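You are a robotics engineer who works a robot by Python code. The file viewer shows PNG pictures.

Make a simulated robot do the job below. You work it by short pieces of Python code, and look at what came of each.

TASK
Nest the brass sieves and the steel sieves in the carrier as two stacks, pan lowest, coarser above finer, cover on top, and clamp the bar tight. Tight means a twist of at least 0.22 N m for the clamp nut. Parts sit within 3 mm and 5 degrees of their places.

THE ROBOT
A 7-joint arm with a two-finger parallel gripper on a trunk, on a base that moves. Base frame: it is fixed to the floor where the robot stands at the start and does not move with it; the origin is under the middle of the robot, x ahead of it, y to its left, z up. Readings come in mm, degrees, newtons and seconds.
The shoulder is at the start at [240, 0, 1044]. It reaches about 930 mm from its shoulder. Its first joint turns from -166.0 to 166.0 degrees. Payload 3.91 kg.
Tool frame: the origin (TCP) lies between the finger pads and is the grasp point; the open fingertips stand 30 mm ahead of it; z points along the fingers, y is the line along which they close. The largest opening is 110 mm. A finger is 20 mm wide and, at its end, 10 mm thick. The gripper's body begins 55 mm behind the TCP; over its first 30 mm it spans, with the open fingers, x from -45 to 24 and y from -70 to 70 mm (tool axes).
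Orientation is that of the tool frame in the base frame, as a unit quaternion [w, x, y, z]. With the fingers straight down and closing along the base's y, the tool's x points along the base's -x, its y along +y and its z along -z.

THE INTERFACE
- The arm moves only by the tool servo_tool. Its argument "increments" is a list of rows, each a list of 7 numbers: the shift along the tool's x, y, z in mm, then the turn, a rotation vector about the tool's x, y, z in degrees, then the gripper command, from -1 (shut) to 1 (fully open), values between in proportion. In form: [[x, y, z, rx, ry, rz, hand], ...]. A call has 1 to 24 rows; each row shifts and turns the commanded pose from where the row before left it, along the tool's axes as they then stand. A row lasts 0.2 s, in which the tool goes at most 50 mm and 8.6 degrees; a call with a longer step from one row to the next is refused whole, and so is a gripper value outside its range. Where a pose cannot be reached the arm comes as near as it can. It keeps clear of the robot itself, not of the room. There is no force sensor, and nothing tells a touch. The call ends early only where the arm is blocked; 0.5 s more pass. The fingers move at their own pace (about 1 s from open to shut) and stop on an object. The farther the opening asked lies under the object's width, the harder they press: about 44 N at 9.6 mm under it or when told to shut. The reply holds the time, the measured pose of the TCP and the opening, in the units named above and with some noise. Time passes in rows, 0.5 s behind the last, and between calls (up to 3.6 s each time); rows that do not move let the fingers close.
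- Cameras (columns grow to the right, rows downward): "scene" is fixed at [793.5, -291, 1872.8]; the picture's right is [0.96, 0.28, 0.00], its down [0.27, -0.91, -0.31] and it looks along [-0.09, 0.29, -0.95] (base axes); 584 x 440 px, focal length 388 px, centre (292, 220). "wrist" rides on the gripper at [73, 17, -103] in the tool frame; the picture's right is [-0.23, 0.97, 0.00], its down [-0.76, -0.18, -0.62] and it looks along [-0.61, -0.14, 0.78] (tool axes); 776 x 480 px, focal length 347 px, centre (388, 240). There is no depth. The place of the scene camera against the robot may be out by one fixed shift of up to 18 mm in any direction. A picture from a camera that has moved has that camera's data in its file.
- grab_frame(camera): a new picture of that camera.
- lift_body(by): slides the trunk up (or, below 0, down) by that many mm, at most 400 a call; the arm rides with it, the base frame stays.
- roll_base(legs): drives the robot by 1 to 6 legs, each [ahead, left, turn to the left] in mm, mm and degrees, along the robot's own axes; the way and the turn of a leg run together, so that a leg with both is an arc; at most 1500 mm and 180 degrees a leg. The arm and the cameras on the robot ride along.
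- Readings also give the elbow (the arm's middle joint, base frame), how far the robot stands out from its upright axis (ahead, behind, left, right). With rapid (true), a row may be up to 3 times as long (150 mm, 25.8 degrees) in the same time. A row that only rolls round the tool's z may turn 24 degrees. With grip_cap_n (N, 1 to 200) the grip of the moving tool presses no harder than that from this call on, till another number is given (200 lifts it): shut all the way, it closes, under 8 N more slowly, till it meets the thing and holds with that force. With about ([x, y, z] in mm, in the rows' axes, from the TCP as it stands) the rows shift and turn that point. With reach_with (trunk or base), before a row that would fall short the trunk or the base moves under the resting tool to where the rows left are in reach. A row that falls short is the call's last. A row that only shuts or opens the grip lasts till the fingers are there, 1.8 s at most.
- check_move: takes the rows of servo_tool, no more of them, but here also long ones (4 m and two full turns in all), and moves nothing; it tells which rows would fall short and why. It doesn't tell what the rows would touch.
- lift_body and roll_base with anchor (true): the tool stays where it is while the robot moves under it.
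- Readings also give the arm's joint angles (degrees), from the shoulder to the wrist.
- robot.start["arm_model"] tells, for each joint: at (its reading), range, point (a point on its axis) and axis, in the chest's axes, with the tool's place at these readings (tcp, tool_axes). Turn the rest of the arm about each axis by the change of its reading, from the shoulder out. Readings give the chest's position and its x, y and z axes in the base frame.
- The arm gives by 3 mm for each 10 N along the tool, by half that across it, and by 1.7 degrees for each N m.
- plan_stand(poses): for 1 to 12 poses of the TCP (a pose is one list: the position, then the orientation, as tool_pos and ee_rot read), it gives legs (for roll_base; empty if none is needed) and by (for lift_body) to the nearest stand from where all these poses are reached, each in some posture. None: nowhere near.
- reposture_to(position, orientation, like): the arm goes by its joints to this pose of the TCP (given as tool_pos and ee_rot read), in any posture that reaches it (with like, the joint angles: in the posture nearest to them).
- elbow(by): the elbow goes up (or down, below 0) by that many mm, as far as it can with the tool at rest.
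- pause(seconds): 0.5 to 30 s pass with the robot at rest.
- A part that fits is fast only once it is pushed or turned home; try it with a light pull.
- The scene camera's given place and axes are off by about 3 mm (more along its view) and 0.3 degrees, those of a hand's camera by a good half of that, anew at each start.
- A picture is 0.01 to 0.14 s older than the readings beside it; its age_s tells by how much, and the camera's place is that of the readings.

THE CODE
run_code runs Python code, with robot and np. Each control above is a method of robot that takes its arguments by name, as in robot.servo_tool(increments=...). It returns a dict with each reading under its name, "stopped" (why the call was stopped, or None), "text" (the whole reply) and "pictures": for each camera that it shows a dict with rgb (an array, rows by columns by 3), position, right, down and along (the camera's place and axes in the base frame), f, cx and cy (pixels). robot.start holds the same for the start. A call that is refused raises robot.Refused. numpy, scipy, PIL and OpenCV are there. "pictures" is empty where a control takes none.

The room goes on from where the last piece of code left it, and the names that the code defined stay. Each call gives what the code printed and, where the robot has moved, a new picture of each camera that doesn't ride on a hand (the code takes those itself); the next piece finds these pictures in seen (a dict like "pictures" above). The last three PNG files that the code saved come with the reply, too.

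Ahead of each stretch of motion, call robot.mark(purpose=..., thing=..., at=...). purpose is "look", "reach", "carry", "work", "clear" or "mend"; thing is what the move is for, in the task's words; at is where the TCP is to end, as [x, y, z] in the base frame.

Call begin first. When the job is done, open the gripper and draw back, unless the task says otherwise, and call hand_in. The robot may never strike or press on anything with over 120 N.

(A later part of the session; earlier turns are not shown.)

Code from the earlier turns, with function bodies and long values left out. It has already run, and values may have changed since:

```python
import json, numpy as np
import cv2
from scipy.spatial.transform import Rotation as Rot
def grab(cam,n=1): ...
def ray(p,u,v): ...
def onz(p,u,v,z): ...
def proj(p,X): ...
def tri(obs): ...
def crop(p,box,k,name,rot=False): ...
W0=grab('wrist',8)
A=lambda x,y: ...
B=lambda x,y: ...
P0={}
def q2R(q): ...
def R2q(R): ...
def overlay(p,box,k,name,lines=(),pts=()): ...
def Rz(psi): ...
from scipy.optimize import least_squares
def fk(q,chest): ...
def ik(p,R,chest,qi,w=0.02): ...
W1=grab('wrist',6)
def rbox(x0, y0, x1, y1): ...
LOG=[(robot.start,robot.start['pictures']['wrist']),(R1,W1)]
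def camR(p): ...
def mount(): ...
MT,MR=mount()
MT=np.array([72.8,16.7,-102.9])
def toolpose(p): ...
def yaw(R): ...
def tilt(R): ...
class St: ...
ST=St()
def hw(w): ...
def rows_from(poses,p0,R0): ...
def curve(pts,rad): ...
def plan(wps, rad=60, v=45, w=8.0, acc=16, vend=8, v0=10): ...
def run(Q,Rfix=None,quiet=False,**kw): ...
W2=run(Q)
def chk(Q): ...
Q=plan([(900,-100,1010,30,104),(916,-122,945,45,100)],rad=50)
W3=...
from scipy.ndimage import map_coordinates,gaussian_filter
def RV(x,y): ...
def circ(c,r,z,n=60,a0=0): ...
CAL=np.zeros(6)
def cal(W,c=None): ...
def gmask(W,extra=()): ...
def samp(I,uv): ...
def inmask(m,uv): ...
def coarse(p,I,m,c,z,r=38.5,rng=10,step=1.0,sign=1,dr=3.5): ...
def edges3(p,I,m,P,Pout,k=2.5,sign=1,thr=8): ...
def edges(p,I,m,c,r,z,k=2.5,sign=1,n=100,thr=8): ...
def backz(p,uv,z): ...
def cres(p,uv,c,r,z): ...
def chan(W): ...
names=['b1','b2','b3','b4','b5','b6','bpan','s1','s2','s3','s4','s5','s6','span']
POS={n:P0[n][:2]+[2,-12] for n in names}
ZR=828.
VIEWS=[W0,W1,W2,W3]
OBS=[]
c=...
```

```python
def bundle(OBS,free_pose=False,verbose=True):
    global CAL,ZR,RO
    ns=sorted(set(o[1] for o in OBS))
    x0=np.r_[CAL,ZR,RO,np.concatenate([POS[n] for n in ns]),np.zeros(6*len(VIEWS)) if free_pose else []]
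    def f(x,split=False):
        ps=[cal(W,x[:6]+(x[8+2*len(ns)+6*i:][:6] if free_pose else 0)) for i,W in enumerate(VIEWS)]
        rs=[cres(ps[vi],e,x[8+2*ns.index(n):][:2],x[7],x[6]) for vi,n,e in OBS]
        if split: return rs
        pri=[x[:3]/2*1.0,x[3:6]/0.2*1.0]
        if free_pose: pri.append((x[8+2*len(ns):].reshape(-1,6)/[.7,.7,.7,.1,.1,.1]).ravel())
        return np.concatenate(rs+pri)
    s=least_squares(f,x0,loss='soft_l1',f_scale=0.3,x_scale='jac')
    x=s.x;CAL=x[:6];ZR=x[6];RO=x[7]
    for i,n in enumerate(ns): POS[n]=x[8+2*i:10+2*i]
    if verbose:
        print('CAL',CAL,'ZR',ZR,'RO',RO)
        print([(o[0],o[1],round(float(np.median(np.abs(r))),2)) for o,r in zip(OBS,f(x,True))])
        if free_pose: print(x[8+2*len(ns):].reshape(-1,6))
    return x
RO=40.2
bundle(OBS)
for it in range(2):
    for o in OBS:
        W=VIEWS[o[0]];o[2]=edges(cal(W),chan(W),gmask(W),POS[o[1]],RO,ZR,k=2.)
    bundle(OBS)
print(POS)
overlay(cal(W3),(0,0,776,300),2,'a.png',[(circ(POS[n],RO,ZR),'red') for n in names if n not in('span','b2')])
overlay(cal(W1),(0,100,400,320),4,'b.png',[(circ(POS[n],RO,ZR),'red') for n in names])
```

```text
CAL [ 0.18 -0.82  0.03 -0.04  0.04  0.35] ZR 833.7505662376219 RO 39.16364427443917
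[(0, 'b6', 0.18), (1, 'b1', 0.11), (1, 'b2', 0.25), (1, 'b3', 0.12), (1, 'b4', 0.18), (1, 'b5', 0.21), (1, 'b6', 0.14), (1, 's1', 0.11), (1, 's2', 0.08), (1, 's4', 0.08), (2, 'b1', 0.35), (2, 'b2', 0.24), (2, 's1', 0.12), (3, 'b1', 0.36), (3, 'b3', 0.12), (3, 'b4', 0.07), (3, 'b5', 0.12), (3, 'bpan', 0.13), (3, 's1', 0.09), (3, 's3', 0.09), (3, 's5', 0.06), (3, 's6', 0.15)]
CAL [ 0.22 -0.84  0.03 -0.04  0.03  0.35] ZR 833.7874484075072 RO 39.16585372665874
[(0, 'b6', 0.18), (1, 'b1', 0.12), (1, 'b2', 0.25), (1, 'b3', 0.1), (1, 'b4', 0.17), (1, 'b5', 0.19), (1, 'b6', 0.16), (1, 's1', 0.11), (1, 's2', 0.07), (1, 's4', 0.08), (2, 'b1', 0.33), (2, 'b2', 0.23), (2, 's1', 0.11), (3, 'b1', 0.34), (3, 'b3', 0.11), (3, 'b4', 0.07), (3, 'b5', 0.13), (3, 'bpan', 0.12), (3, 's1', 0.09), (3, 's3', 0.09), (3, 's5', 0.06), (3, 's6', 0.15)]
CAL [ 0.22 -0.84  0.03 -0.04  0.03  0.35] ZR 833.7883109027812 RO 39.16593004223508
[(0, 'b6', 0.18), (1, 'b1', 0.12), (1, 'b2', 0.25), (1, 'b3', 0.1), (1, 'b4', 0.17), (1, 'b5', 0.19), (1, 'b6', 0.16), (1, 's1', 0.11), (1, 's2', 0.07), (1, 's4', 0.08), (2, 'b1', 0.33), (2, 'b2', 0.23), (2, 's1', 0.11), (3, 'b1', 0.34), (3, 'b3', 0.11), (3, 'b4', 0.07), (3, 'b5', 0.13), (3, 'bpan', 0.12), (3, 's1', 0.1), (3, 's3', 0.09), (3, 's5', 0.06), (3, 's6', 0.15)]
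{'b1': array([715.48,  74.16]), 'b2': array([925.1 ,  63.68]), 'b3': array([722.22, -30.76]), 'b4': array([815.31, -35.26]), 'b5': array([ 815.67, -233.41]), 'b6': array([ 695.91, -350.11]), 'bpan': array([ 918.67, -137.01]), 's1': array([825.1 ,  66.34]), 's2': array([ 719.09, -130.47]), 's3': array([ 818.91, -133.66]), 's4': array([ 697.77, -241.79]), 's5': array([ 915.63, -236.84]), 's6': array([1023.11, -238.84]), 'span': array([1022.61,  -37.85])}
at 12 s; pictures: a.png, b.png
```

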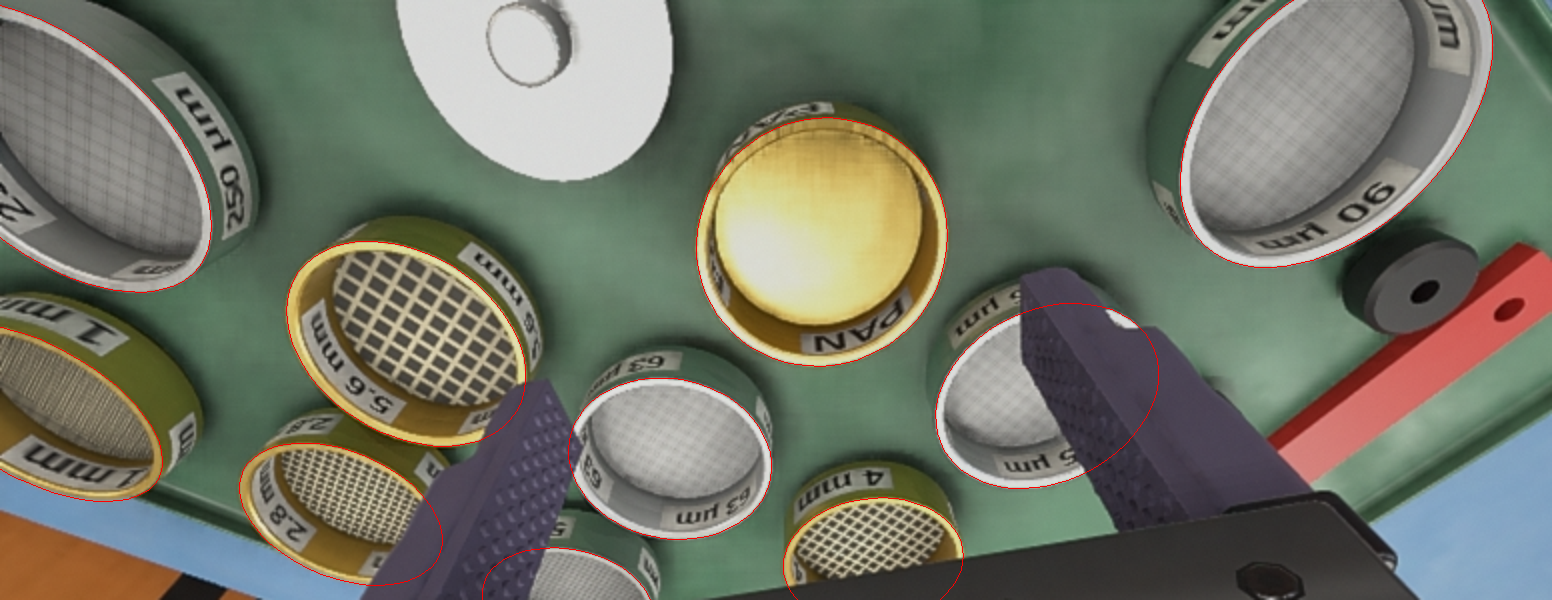

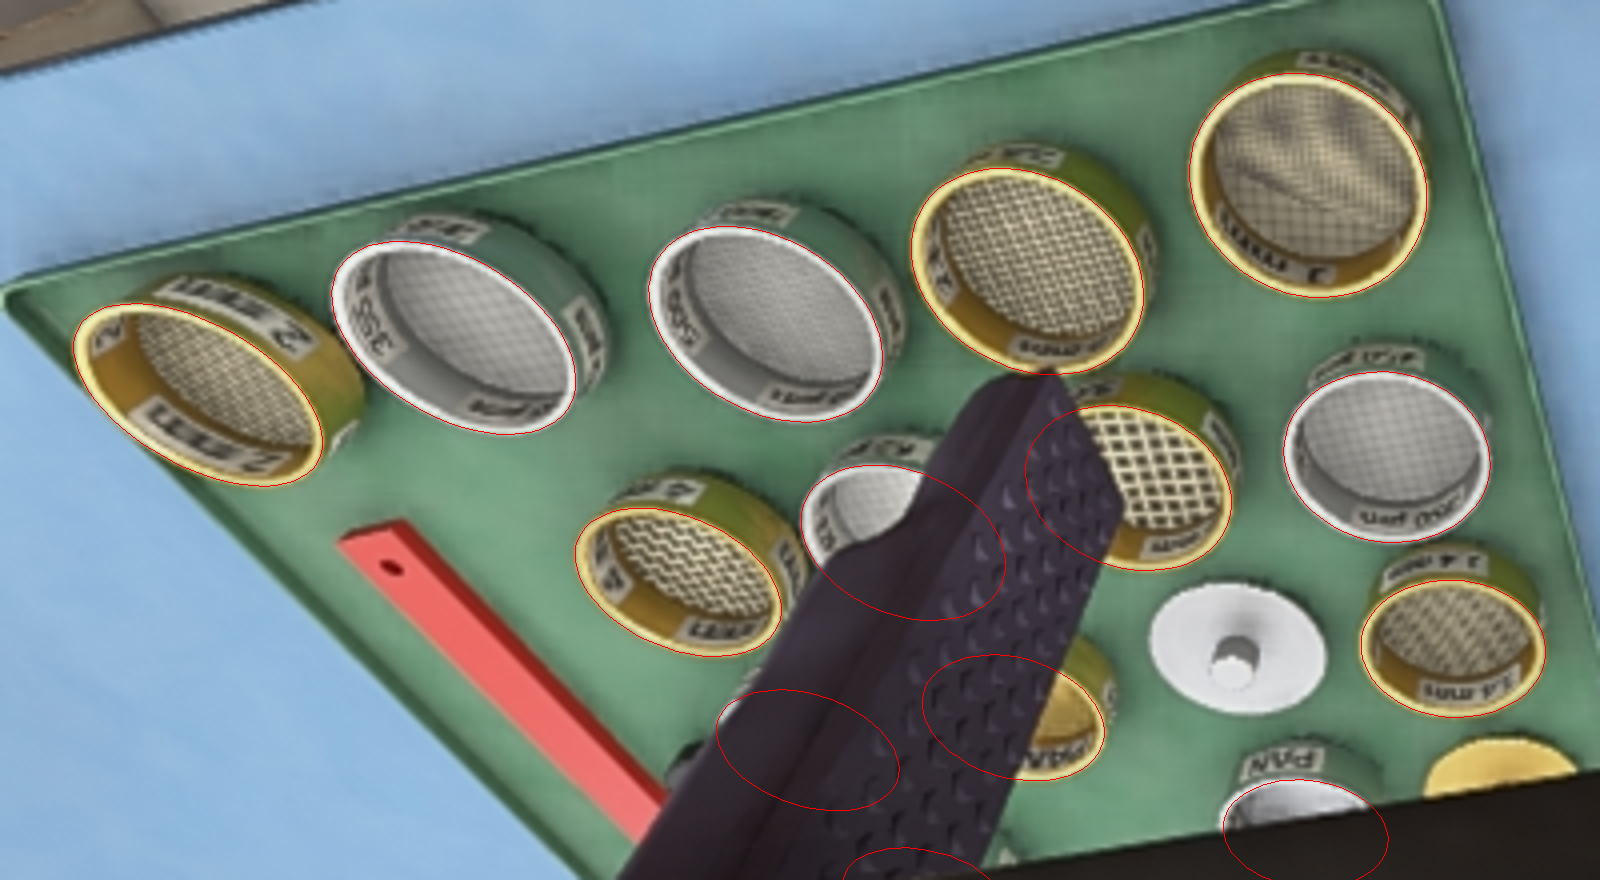

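```python
sv=(CAL.copy(),ZR,RO,dict(POS))
bundle(OBS,free_pose=True);print(POS['bpan'],POS['b1'])
CAL,ZR,RO,POS=sv[0],sv[1],sv[2],sv[3]
C0,C1,C2,C3=[cal(W) for W in VIEWS]
print(tri([(C1,*RV(693,794)),(C2,*RV(682,565)),(C0,425.7,247.8)]))
print(tri([(C1,*RV(724,637)),(C2,*RV(812,651))]))
print(tri([(C1,*RV(291,738)),(C2,*RV(890,354))]))
print('c1',tri([(C1,*RV(589,694)),(C2,*RV(816,521))]))
print('c2',tri([(C1,*RV(441,673)),(C2,*RV(893,434))]))
L=[]
for n in ['b4','s3','s1','bpan','s6']:
    L+=[(circ(POS[n],39,ZR-24),'red'),(circ(POS[n],39,ZR-28),'yellow'),(circ(POS[n],36,ZR),'cyan'),(circ(POS[n],36,ZR-24),'blue')]
overlay(C3,(130,90,400,280),6,'a.png',L)
L=[]
for n in ['b6','s4']:
    L+=[(circ(POS[n],39,ZR-24),'red'),(circ(POS[n],39,ZR-28),'yellow')]
overlay(C0,(10,280,170,360),9,'b.png',L)
crop(W2,rbox(660,330,1020,680),8,'c.png',rot=True)
```

```text
CAL [ 0.38 -0.3   0.   -0.02  0.01  0.37] ZR 833.4473027951229 RO 39.24442970969105
[(0, 'b6', 0.1), (1, 'b1', 0.11), (1, 'b2', 0.13), (1, 'b3', 0.1), (1, 'b4', 0.15), (1, 'b5', 0.16), (1, 'b6', 0.11), (1, 's1', 0.11), (1, 's2', 0.08), (1, 's4', 0.1), (2, 'b1', 0.17), (2, 'b2', 0.09), (2, 's1', 0.1), (3, 'b1', 0.16), (3, 'b3', 0.12), (3, 'b4', 0.07), (3, 'b5', 0.11), (3, 'bpan', 0.09), (3, 's1', 0.12), (3, 's3', 0.07), (3, 's5', 0.06), (3, 's6', 0.12)]
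[[-0.02 -0.03 -0.01 -0.    0.02 -0.  ]
 [ 0.09 -0.05 -0.11  0.04  0.02  0.01]
 [-0.09 -0.02  1.17  0.   -0.    0.32]
 [ 0.06  0.07 -0.12 -0.06 -0.05 -0.03]]
[ 919.   -137.72] [715.56  74.15]
(array([672.81, 219.15, 811.57]), [array([-1.3, -0.1]), array([-0.4,  0.4]), array([ 0.8, -0.1])])
(array([772.37, 182.21, 812.97]), [array([0.2, 0.1]), array([ 0.2, -0.2])])
(array([768.51, 469.94, 812.32]), [array([-0.2, -0.2]), array([-0.1,  0.1])])
c1 (array([751.23, 278.05, 814.7 ]), [array([-0.4, -0.3]), array([-0.4,  0.3])])
c2 (array([788.73, 374.89, 816.34]), [array([-0.8, -0.6]), array([-0.7,  0.6])])
at 12 s; pictures: a.png, b.png, c.png
```

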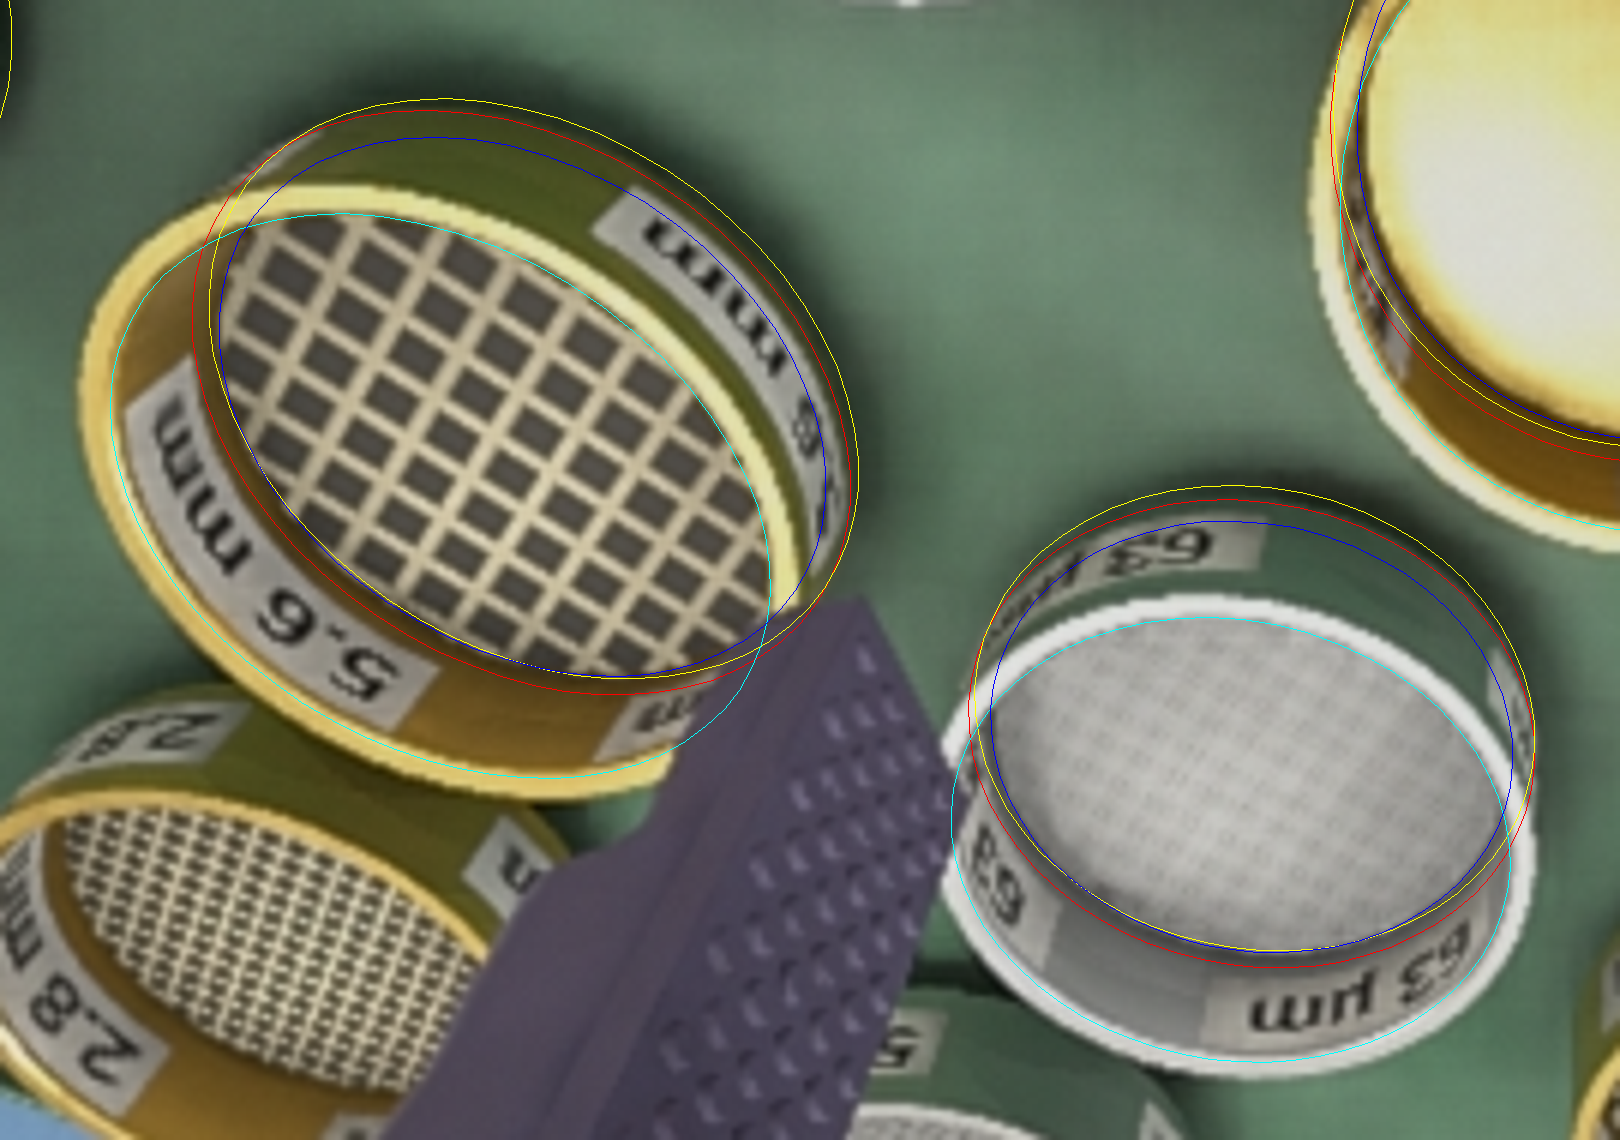

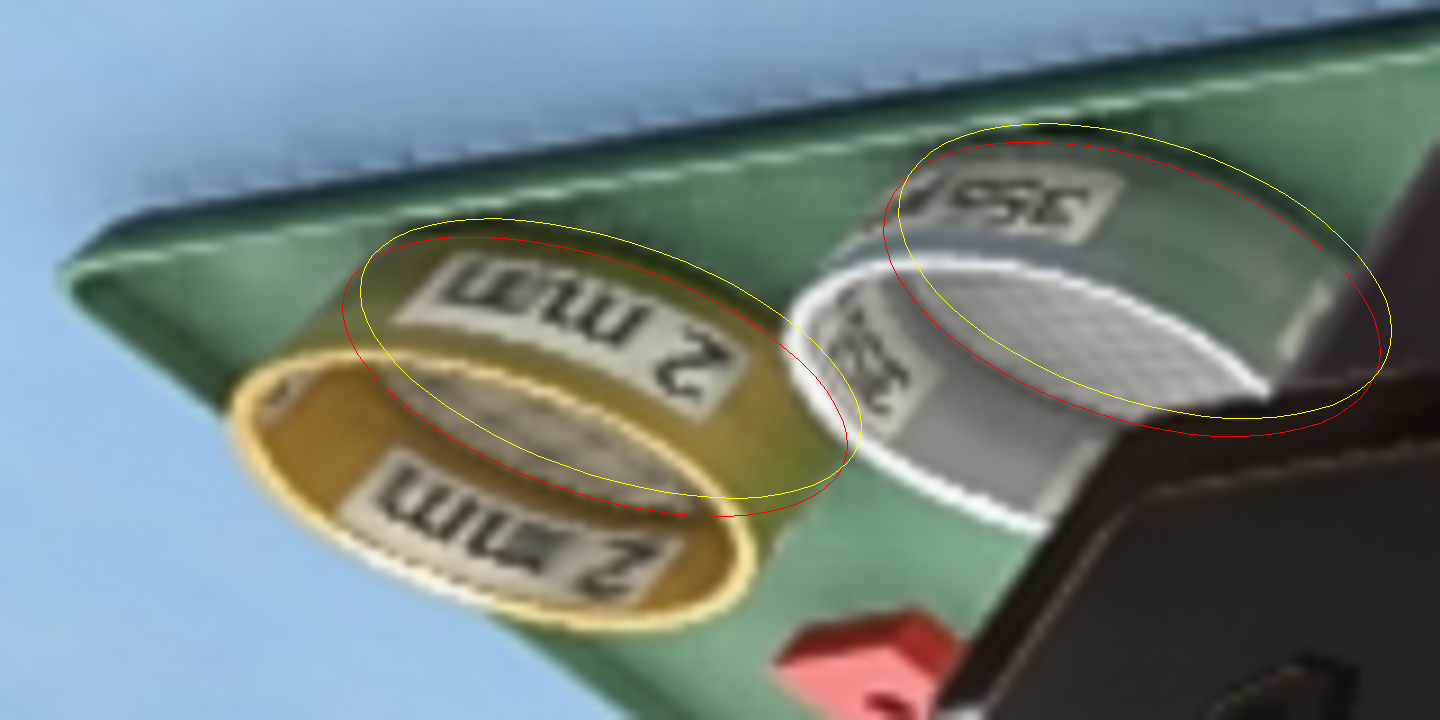

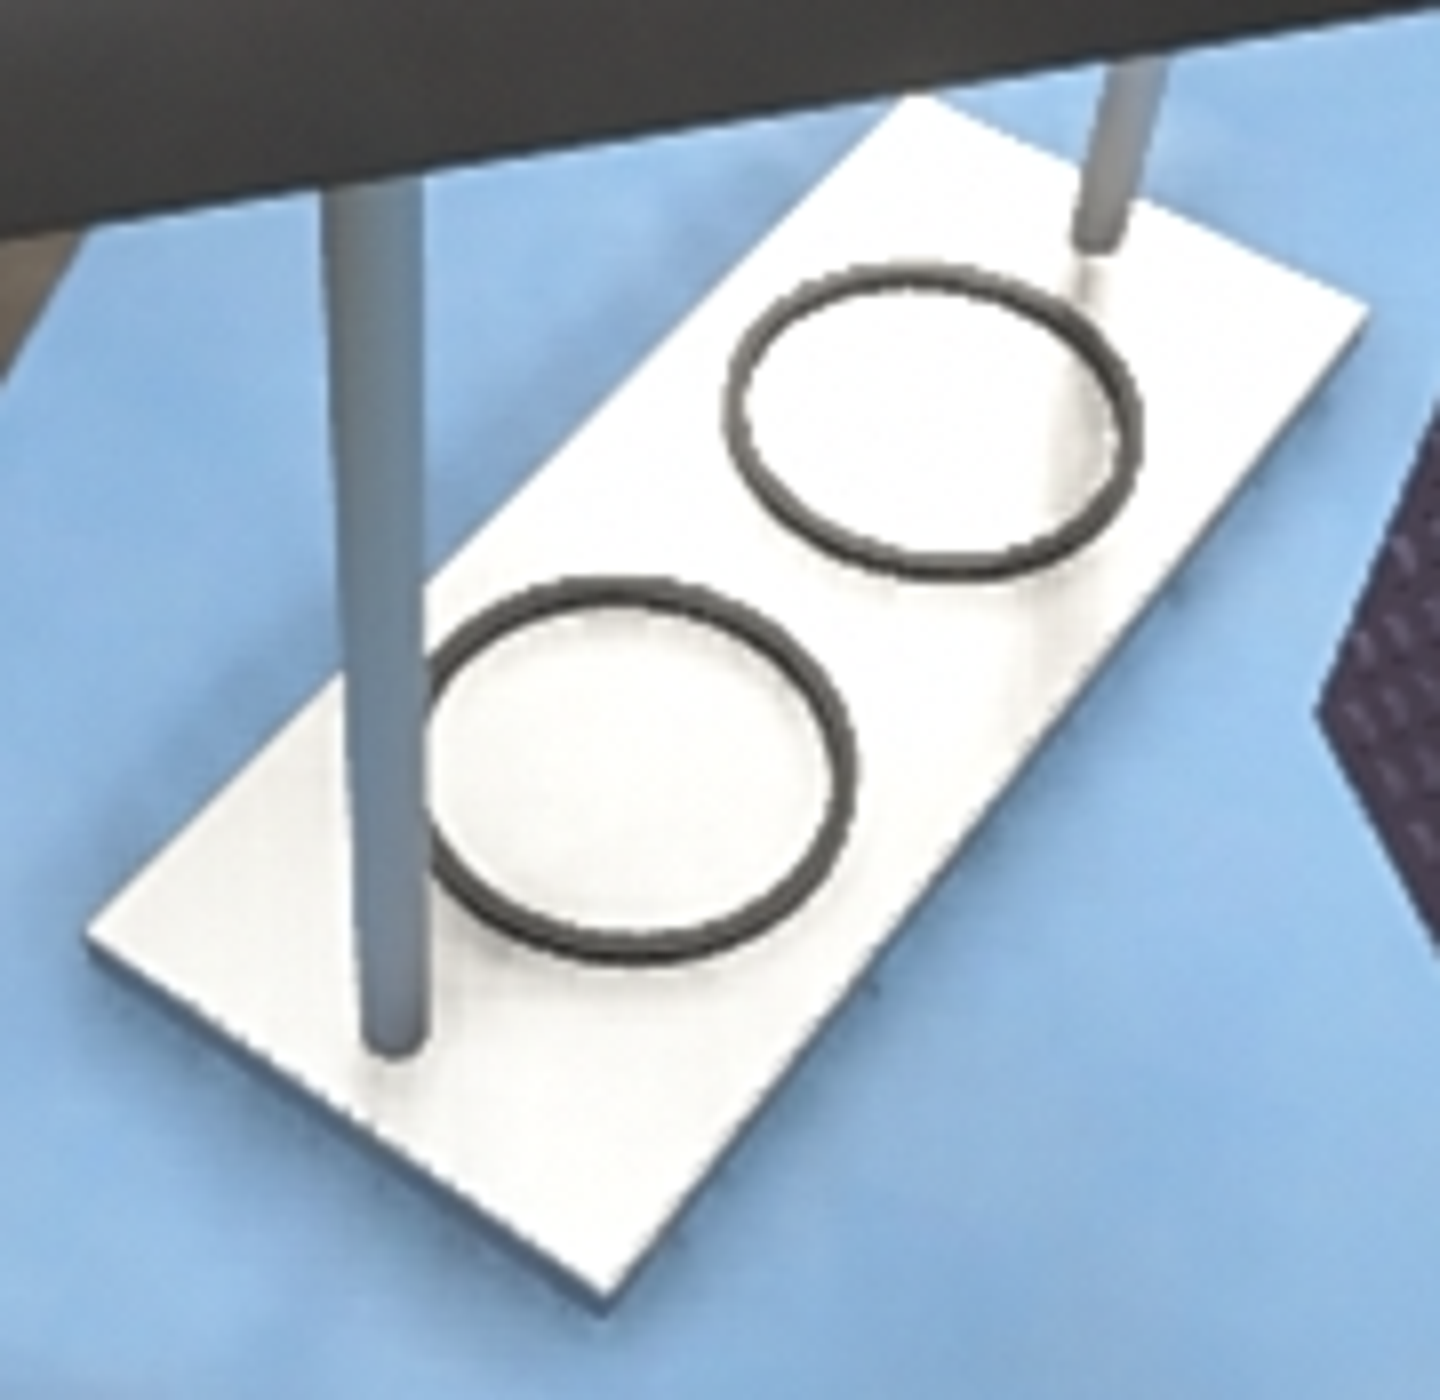

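```python
W3b=grab('wrist');W3b['w']=100.;print(toolpose(W3b)[0],toolpose(W3)[0],yaw(toolpose(W3b)[1]),W3b['age_s'],W3['age_s'],np.abs(W3b['rgb']-W3['rgb']).mean())
for rr,pp in LOG:
    Rt=q2R(rr['ee_rot']);print(Rt.T@(pp['position']-rr['tool_pos']),np.degrees(Rot.from_matrix(Rt.T@camR(pp)@MR.T).as_rotvec()))
def ridge(p,I,m,c,r,z,k=3,sign=-1,n=120,thr=25):
    P=circ(c,r,z,n);u=proj(p,P);tg=np.gradient(u,axis=0);nn=np.stack([tg[:,1],-tg[:,0]],1);nn/=np.linalg.norm(nn,axis=1)[:,None]
    s=np.arange(-k,k+.01,.25);uv=u[:,None]+s[None,:,None]*nn[:,None];pr=sign*samp(I,uv);ok=inmask(m,uv).all(1);out=[]
    for i in range(n):
        base=max(pr[i,0],pr[i,-1]);pk=pr[i].max()
        if not ok[i] or pk-base<thr or abs(pr[i,0]-pr[i,-1])>0.4*(pk-base): continue
        w=(pr[i]>base+0.45*(pk-base))*1.;out.append(u[i]+nn[i]*(w*s).sum()/w.sum())
    return np.array(out).reshape(-1,2)
C2c=cal(W2,CAL+np.array([0,0,1.17,0,0,0.32]))
SEAT={}
for nm,c in [('c1',[751.2,278.]),('c2',[788.7,375.])]:
    c=np.array(c);z=814.5;r=37.5
    for it in range(3):
        es=[(p,ridge(p,chan(W),gmask(W),c,r,z,k=5)) for p,W in [(C1,W1),(C2c,W2)]]
        s=least_squares(lambda x:np.concatenate([cres(p,e,x[:2],x[2],x[3]) for p,e in es]),np.r_[c,r,z],loss='soft_l1',f_scale=.3)
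        c,r,z=s.x[:2],s.x[2],s.x[3]
    print(nm,s.x,[len(e) for p,e in es],np.median(np.abs(s.fun)));SEAT[nm]=c
u=SEAT['c2']-SEAT['c1'];print(np.linalg.norm(u),np.degrees(np.arctan2(u[1],u[0])));u/=np.linalg.norm(u)
mid=(SEAT['c1']+SEAT['c2'])/2
ROD=[mid-118*u,mid+118*u];print(ROD)
L=[]
for rd in ROD:
    L+=[(circ(rd,5,812),'red'),(circ(rd,5,1005),'red'),(circ(rd,3,1040),'red'),(circ(rd,3,1015),'yellow')]
overlay(C1,(410,100,490,250),9,'a.png',L)
overlay(C1,(580,130,740,270),8,'b.png',L)
```

```text
[ 917.07 -123.24  945.32] [ 917.07 -123.24  945.32] 45.13978047789247 0.112 0.112 8.428505
[  72.9    15.7  -101.65] [ 0.02 -0.06  0.04]
[  72.74   16.05 -104.15] [-0.02  0.06 -0.04]
[  73.51   17.02 -103.7 ] [-0.03  0.09 -0.13]
[  71.57   18.68 -102.  ] [0.13 0.17 0.04]
c1 [752.96 277.85  38.44 814.05] [120, 91] 0.12528773500604568
c2 [789.98 374.32  38.38 813.91] [24, 114] 0.12796077603565284
103.33208341115422 69.00369713587062
[array([729.19, 215.92]), array([813.75, 436.25])]
at 12 s; pictures: a.png, b.png
```

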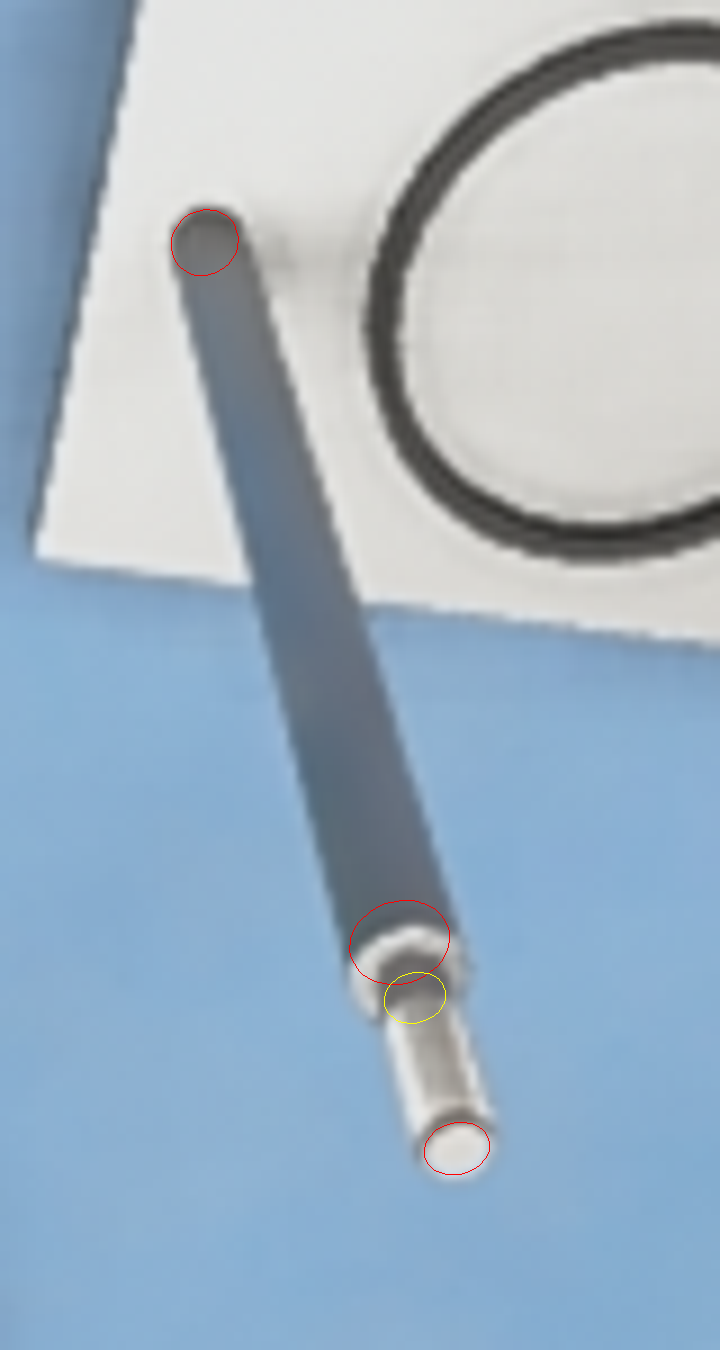

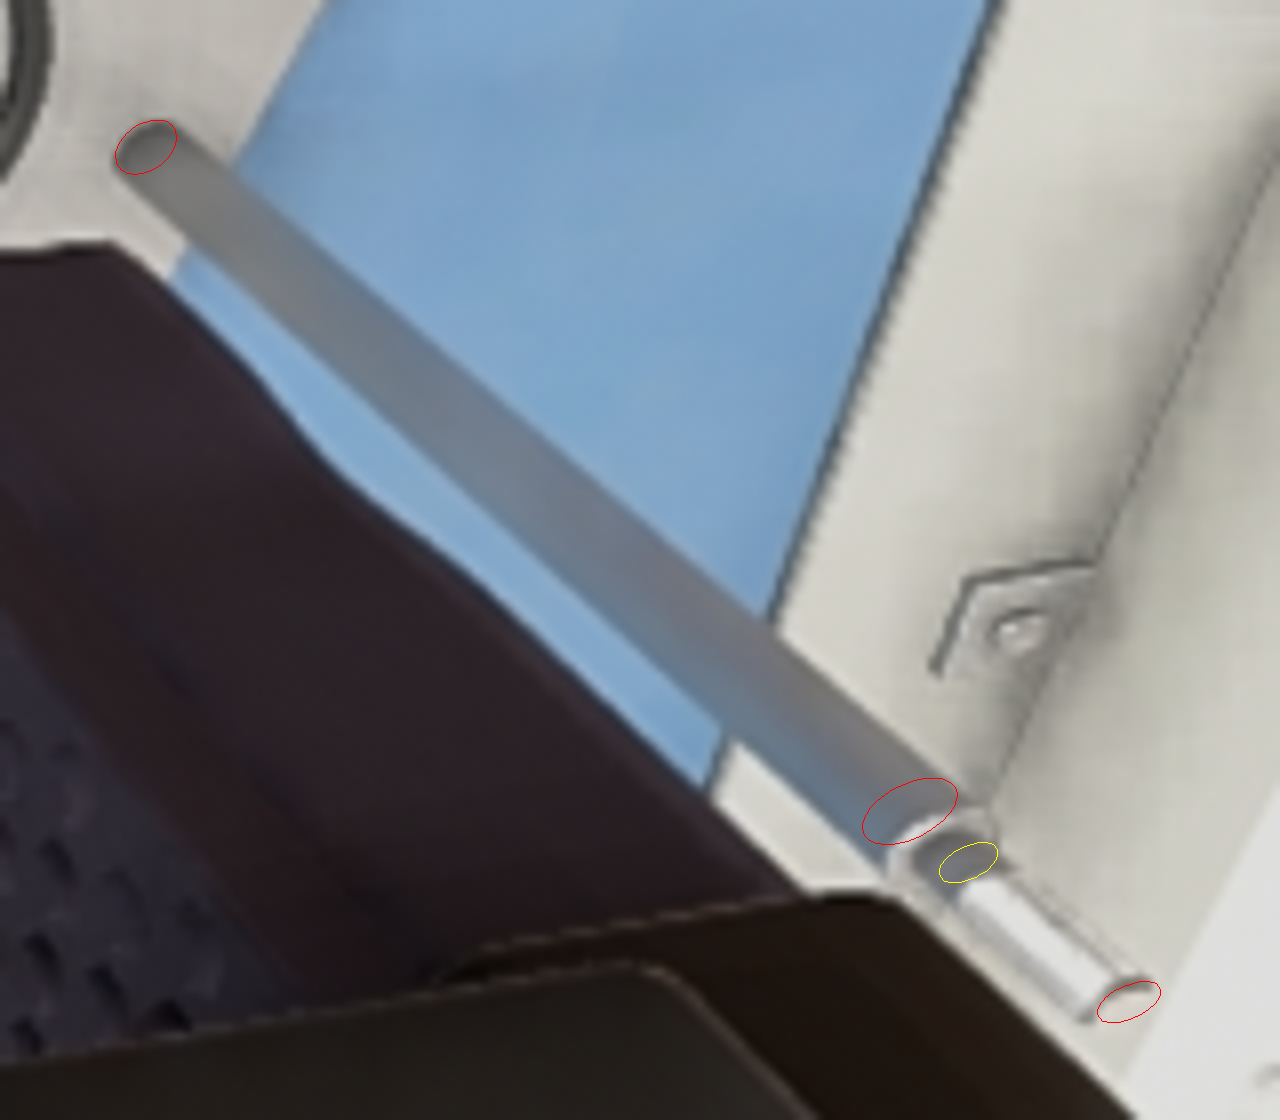

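```python
def hold(Q,n=1,w=None):
    x=Q[-1].copy()
    if w is not None: x[4]=w
    return np.vstack([Q]+[x]*n)
def here(w=None): return np.array([np.r_[ST.p,ST.psi,(ST.h+1)*55 if w is None else w]])
_run=run
def run(Q,**kw):
    W=_run(Q,**kw);W['w']=ST.r['width'];return W
ZG=844.7
c=np.array([918.9,-137.4])
robot.mark(purpose='reach',thing='brass pan',at=[c[0],c[1],ZG])
Q=plan([(*c,890,45,96),(*c,ZG,45,96)],rad=25,vend=5)
W4=run(hold(Q))
def fitrim(W,c,z,r=None,freez=False,extra=(),k=3.,sign=1):
    p=cal(W);I=chan(W);m=gmask(W,extra);r=RO if r is None else r;c=np.array(c[:2],float)
    for it in range(4):
        e=edges(p,I,m,c,r,z,k=k if it<2 else 2.,n=140,sign=sign)
        s=least_squares(lambda x:cres(p,e,x[:2],r,x[2] if freez else z),np.r_[c,z] if freez else c,loss='cauchy',f_scale=.3)
        c=s.x[:2]
        if freez: z=s.x[2]
    return np.r_[c,z],len(e),round(float(np.median(np.abs(s.fun))),2)
print(fitrim(W4,c,ZR,k=6),fitrim(W4,c,ZR,freez=True,k=6))
overlay(cal(W4),(0,0,776,480),2,'a.png',[(circ(c,RO,ZR),'red')])
```

```text
cmd [ 918.9 -137.4  844.7] 45.0 is [ 919.58 -137.52  843.8 ] 45.1 tilt [ 0.31 -0.44] w 95.8 q [-35.2, 96.0, 111.0, 98.0, 87.1, 68.4, -106.5] elbow [726.9, 137.6, 1181.1] chest z 1154.7 t 13.4
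(array([ 919.02, -135.47,  833.79]), 84, 0.68) (array([ 918.75, -135.79,  832.14]), 107, 0.1)
at 13 s; pictures: scene, a.png
```

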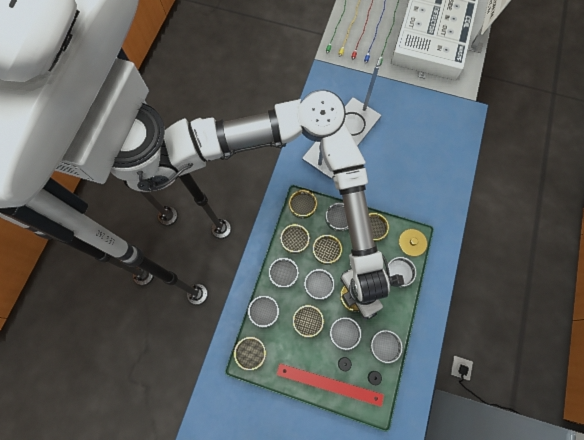

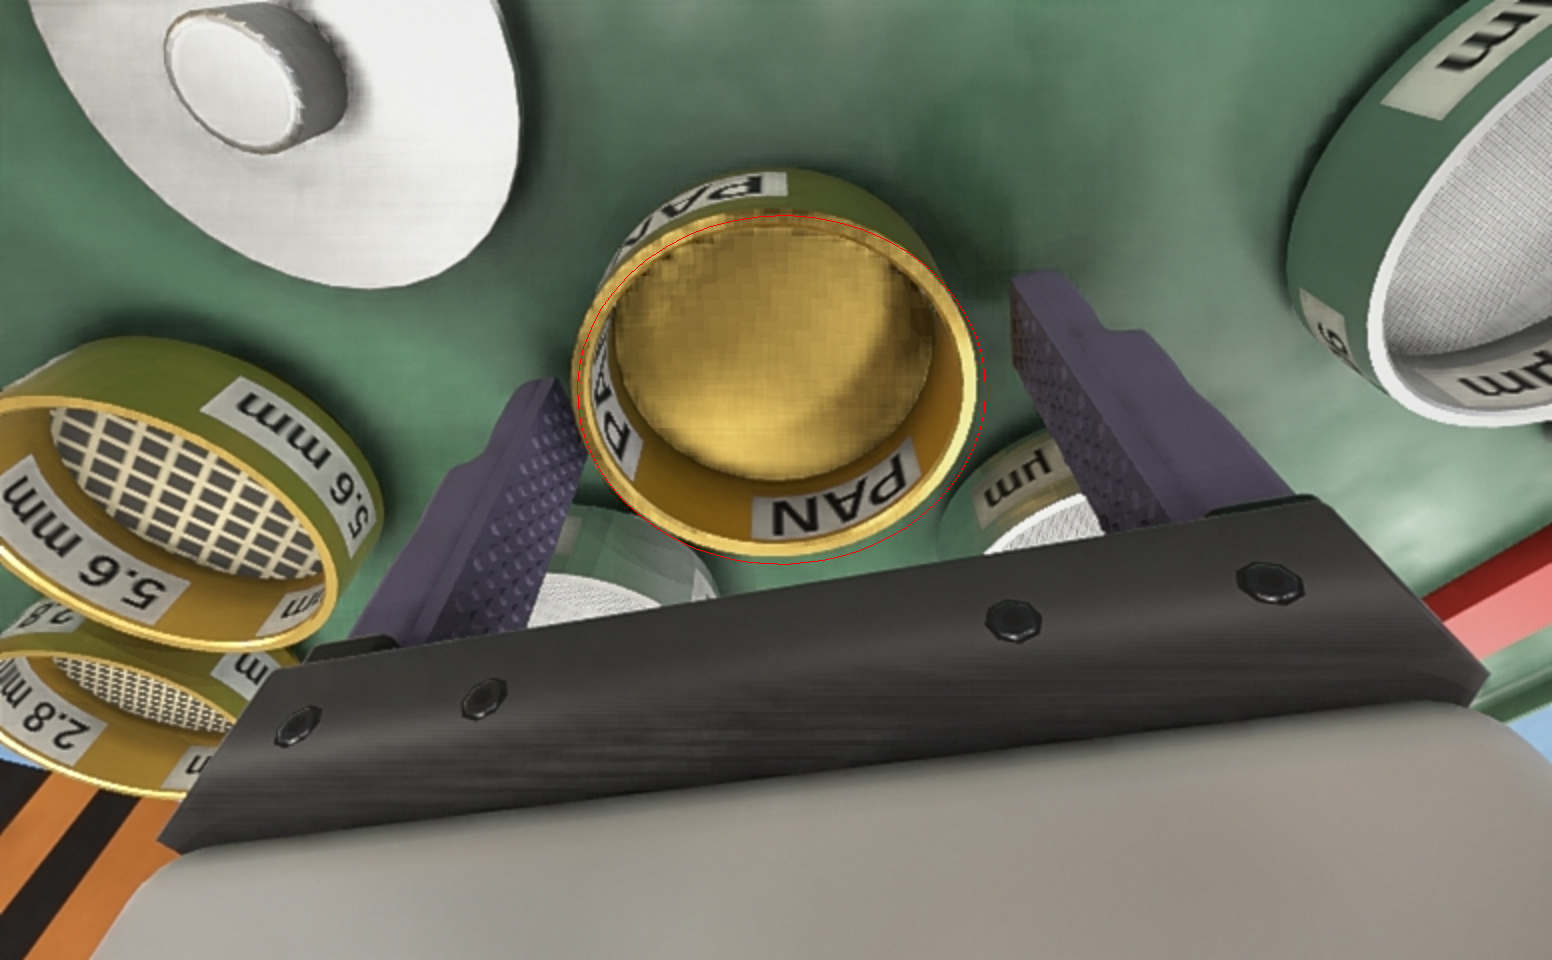

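```python
print(ST.r['text'])
print(tilt(q2R(ST.r['ee_rot'])))
def addview(W,ns,k=6):
    VIEWS.append(W);vi=len(VIEWS)-1
    for n in ns:
        x,ne,res=fitrim(W,POS[n],ZR,freez=True,k=k);print(n,x,ne,res)
        if ne>25 and res<0.4: OBS.append([vi,n,edges(cal(W),chan(W),gmask(W),x[:2],RO,x[2],k=2.,n=140)])
addview(W4,['bpan','b4','s6','b3'],k=8)
bundle(OBS);print(POS['bpan'])
bundle(OBS,free_pose=True);print(POS['bpan'])
```

```text
t: 13.4
tool_pos: [919.1, -136.8, 844.5]
ee_rot: [-0.001, 0.923, 0.384, 0.004]
width: 95.8
joint angles: [-35.2, 96.0, 111.0, 98.0, 87.1, 68.4, -106.5]
elbow: [726.9, 137.6, 1181.1]
joints allow a turn about the tool's z of: [270.0, -80.0]
trunk travel left (down, up): [-671.0, 12.0]
robot x, y, heading: [171.0, -42.5, 0.0]
stands out: [836.0, 340.0, 340.0, 340.0]
chest position: [312.3, -40.6, 1154.7]
chest axes: [[1.0, -0.0023, 0.0], [0.0023, 1.0, 0.0], [0.0, 0.0, 1.0]]
[ 0.28 -0.38]
bpan [ 918.75 -135.79  832.14] 107 0.1
b4 [814.8  -33.77 832.07] 73 0.07
s6 [1023.62 -238.32  831.75] 55 0.07
b3 [715.78 -27.63 829.05] 57 0.14
CAL [-3.59  2.38  0.09  0.18  0.57  0.74] ZR 831.1232884756855 RO 39.34381789896841
[(0, 'b6', 0.24), (1, 'b1', 0.46), (1, 'b2', 0.45), (1, 'b3', 0.18), (1, 'b4', 0.17), (1, 'b5', 0.37), (1, 'b6', 0.22), (1, 's1', 0.16), (1, 's2', 0.09), (1, 's4', 0.16), (2, 'b1', 0.33), (2, 'b2', 0.44), (2, 's1', 0.15), (3, 'b1', 0.88), (3, 'b3', 0.41), (3, 'b4', 0.13), (3, 'b5', 0.24), (3, 'bpan', 0.46), (3, 's1', 0.21), (3, 's3', 0.14), (3, 's5', 0.16), (3, 's6', 0.34), (4, 'bpan', 0.31), (4, 'b4', 0.23), (4, 's6', 0.6), (4, 'b3', 0.39)]
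[ 918.26 -139.52]
CAL [ 0.26 -0.24  0.   -0.02  0.01  0.35] ZR 833.1997807160952 RO 39.22874671317933
[(0, 'b6', 0.1), (1, 'b1', 0.12), (1, 'b2', 0.13), (1, 'b3', 0.13), (1, 'b4', 0.13), (1, 'b5', 0.17), (1, 'b6', 0.12), (1, 's1', 0.11), (1, 's2', 0.08), (1, 's4', 0.11), (2, 'b1', 0.17), (2, 'b2', 0.09), (2, 's1', 0.1), (3, 'b1', 0.19), (3, 'b3', 0.08), (3, 'b4', 0.08), (3, 'b5', 0.13), (3, 'bpan', 0.09), (3, 's1', 0.1), (3, 's3', 0.08), (3, 's5', 0.06), (3, 's6', 0.1), (4, 'bpan', 0.1), (4, 'b4', 0.12), (4, 's6', 0.08), (4, 'b3', 0.38)]
[[-0.01 -0.03  0.03 -0.01  0.04  0.  ]
 [ 0.24 -0.04 -0.01  0.04  0.04 -0.02]
 [-0.16 -0.13  1.49  0.02 -0.01  0.3 ]
 [ 0.4  -0.05 -0.02 -0.04 -0.01 -0.05]
 [-0.32  1.01 -0.59 -0.01 -0.26  0.05]]
[ 919.2  -137.44]
at 13 s; pictures: none, as the robot has not moved
```

```python
W5=run(here(66))
def inhand(W,guess=(0,0,11.5),r=None,k=5,freez=True):
    # rim centre in the tool frame
    t,Rt=toolpose(W);r=RO if r is None else r
    p=cal(W);F=np.diag([1,-1,-1.])
    q=dict(p);q['position']=F@Rt.T@(p['position']-t)
    for a in ['right','down','along']: q[a]=F@Rt.T@p[a]
    I=chan(W);m=gmask(W);x=np.array([guess[0],-guess[1],-guess[2]],float)
    for it in range(4):
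        e=edges(q,I,m,x[:2],r,x[2],k=k if it<2 else 2,n=160)
        s=least_squares(lambda y:cres(q,e,y[:2],r,y[2]),x,loss='cauchy',f_scale=.3);x=s.x
    return F@x,len(e),round(float(np.median(np.abs(s.fun))),2)
print(inhand(W4),inhand(W5))
crop(W5,(0,0,776,330),2,'a.png',rot=True)
```

```text
cmd [ 918.9 -137.4  844.7] 45.0 is [ 919.24 -138.08  844.91] 45.1 tilt [ 0.33 -0.42] w 77.0 q [-35.2, 96.1, 111.0, 98.0, 87.0, 68.4, -106.5] elbow [727.0, 139.8, 1179.8] chest z 1154.8 t 14.2
(array([ 0.53, -1.32, 11.45]), 120, 0.11) (array([ 0.54,  0.28, 11.55]), 95, 0.08)
at 14 s; pictures: scene, a.png
```

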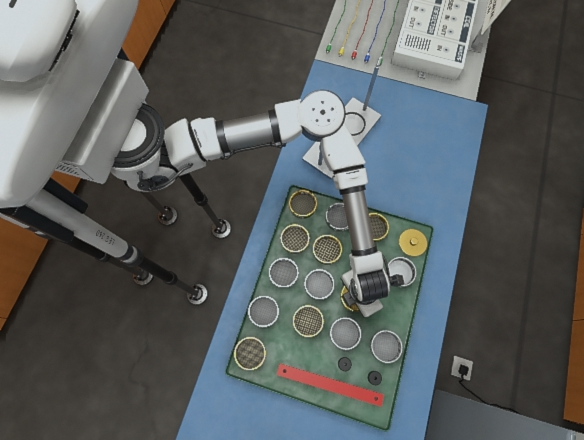

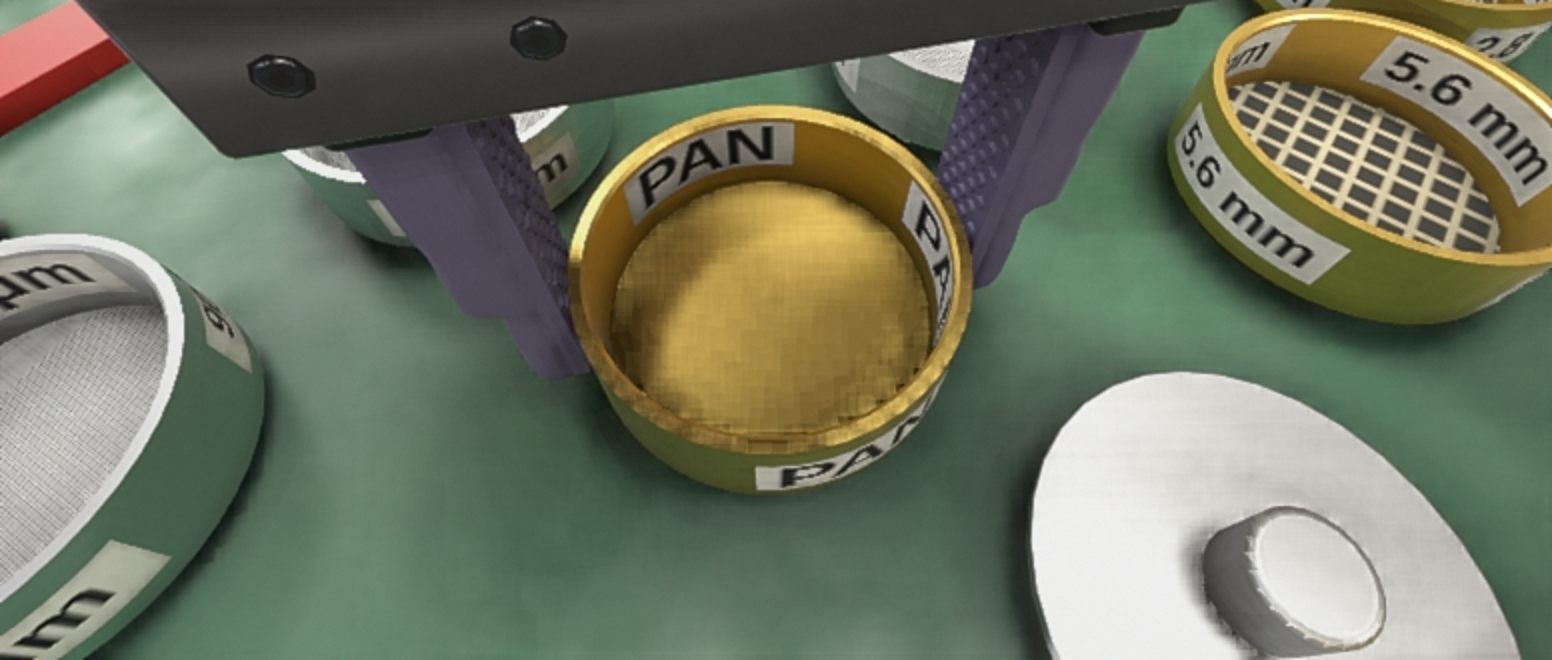

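```python
PSI=30.
STK={'c1':816.,'c2':816.}
def boxd(P,lo,hi): return np.linalg.norm(np.maximum(np.maximum(np.array(lo)-P,P-np.array(hi)),0),axis=1)
def cyld(P,r,z0,z1,c=(0,0)): return np.hypot(np.maximum(np.hypot(P[:,0]-c[0],P[:,1]-c[1])-r,0),np.maximum(np.maximum(z0-P[:,2],P[:,2]-z1),0))
def clear(Q,held=True,skip=None):
    Q=np.vstack([here(),Q]);Qd=np.vstack([np.linspace(Q[i],Q[i+1],4,endpoint=False) for i in range(len(Q)-1)]+[Q[-1:]])
    # what the arm does lags a little: also test the smoothed path
    Qs=Qd.copy()
    for i in range(1,len(Qs)): Qs[i]=Qs[i-1]+(Qd[i]-Qs[i-1])*0.2
    P=[];rr=[]
    for rd in ROD:
        for z in np.arange(815,1041,5.): P.append([*rd,z]);rr.append(5.5 if z<1012 else 4)
    for k,zt in STK.items():
        if k==skip: continue
        for z in np.arange(zt,815,-12.): 
            for x in circ(SEAT[k],39.2,z,24): P.append(x);rr.append(0)
    P=np.array(P);rr=np.array(rr);best=(1e9,)
    for x in np.vstack([Qd,Qs]):
        T=(P-x[:3])@Rz(x[3]);w=max(x[4],77 if held else 0)/2
        ds={'body':boxd(T,(-24,-72,-100),(24,72,-50)),'box':boxd(T,(-45,-20,-110),(0,20,-55)),'cam':boxd(T,(30,-3,-135),(92,37,-90)),'wrist':cyld(T,42,-190,-90),
            'f1':boxd(T,(-11,w,-55),(11,w+17,30)),'f2':boxd(T,(-11,-w-17,-55),(11,-w,30))}
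        if held: ds['held']=cyld(T,39.2,10,42)
        for k,d in ds.items():
            m=(d-rr).min()
            if m<best[0]: best=(round(m,1),k,x[:3].round())
    return best
c=SEAT['c1']
robot.mark(purpose='carry',thing='brass pan',at=[c[0],c[1],852])
Q=plan([(918.9,-137.4,915,45,66),(790,205,1120,PSI,66),(*c,1110,PSI,66),(*c,930,PSI,66)],rad=[45,90,50],vend=5)
print(len(Q),clear(Q,skip='c1'),chk(Q))
```

```text
19 (np.float64(9.8), 'held', array([ 764.,  255., 1086.])) every row is in reach
at 14 s; pictures: scene
```

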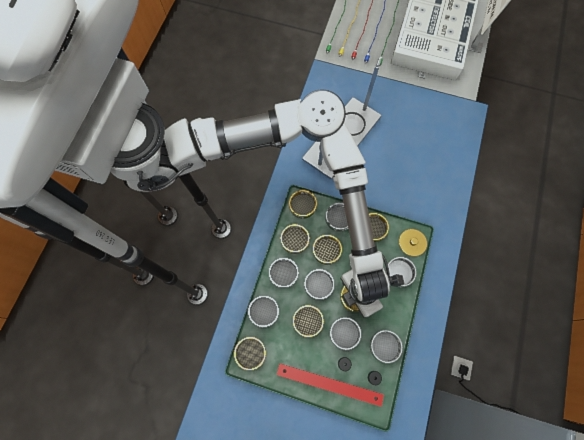

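```python
Q=plan([(918.9,-137.4,915,45,66),(835,235,1115,PSI,66),(*c,1105,PSI,66),(*c,930,PSI,66)],rad=[45,90,40],vend=5)
cl=clear(Q,skip='c1');print(len(Q),cl)
if cl[0]>13:
    W6=run(hold(Q));print(inhand(W6))
    overlay(cal(W6),(0,0,776,330),2,'a.png',[(circ(c,38.4,814),'red')])
    S=grab('scene',4);crop(S,(230,0,430,200),6,'b.png')
```

```text
20 (np.float64(16.7), 'box', array([754., 277., 956.]))
cmd [752.96 277.85 930.  ] 30.0 is [753.28 276.35 930.11] 30.17 tilt [-0.   -0.39] w 76.9 q [-98.3, 95.1, 96.8, 111.0, 87.6, 81.7, -42.5] elbow [396.5, 320.8, 1182.4] chest z 1155.9 t 18.6
(array([ 0.61,  0.23, 11.53]), 78, 0.14)
at 19 s; pictures: scene, a.png, b.png
```

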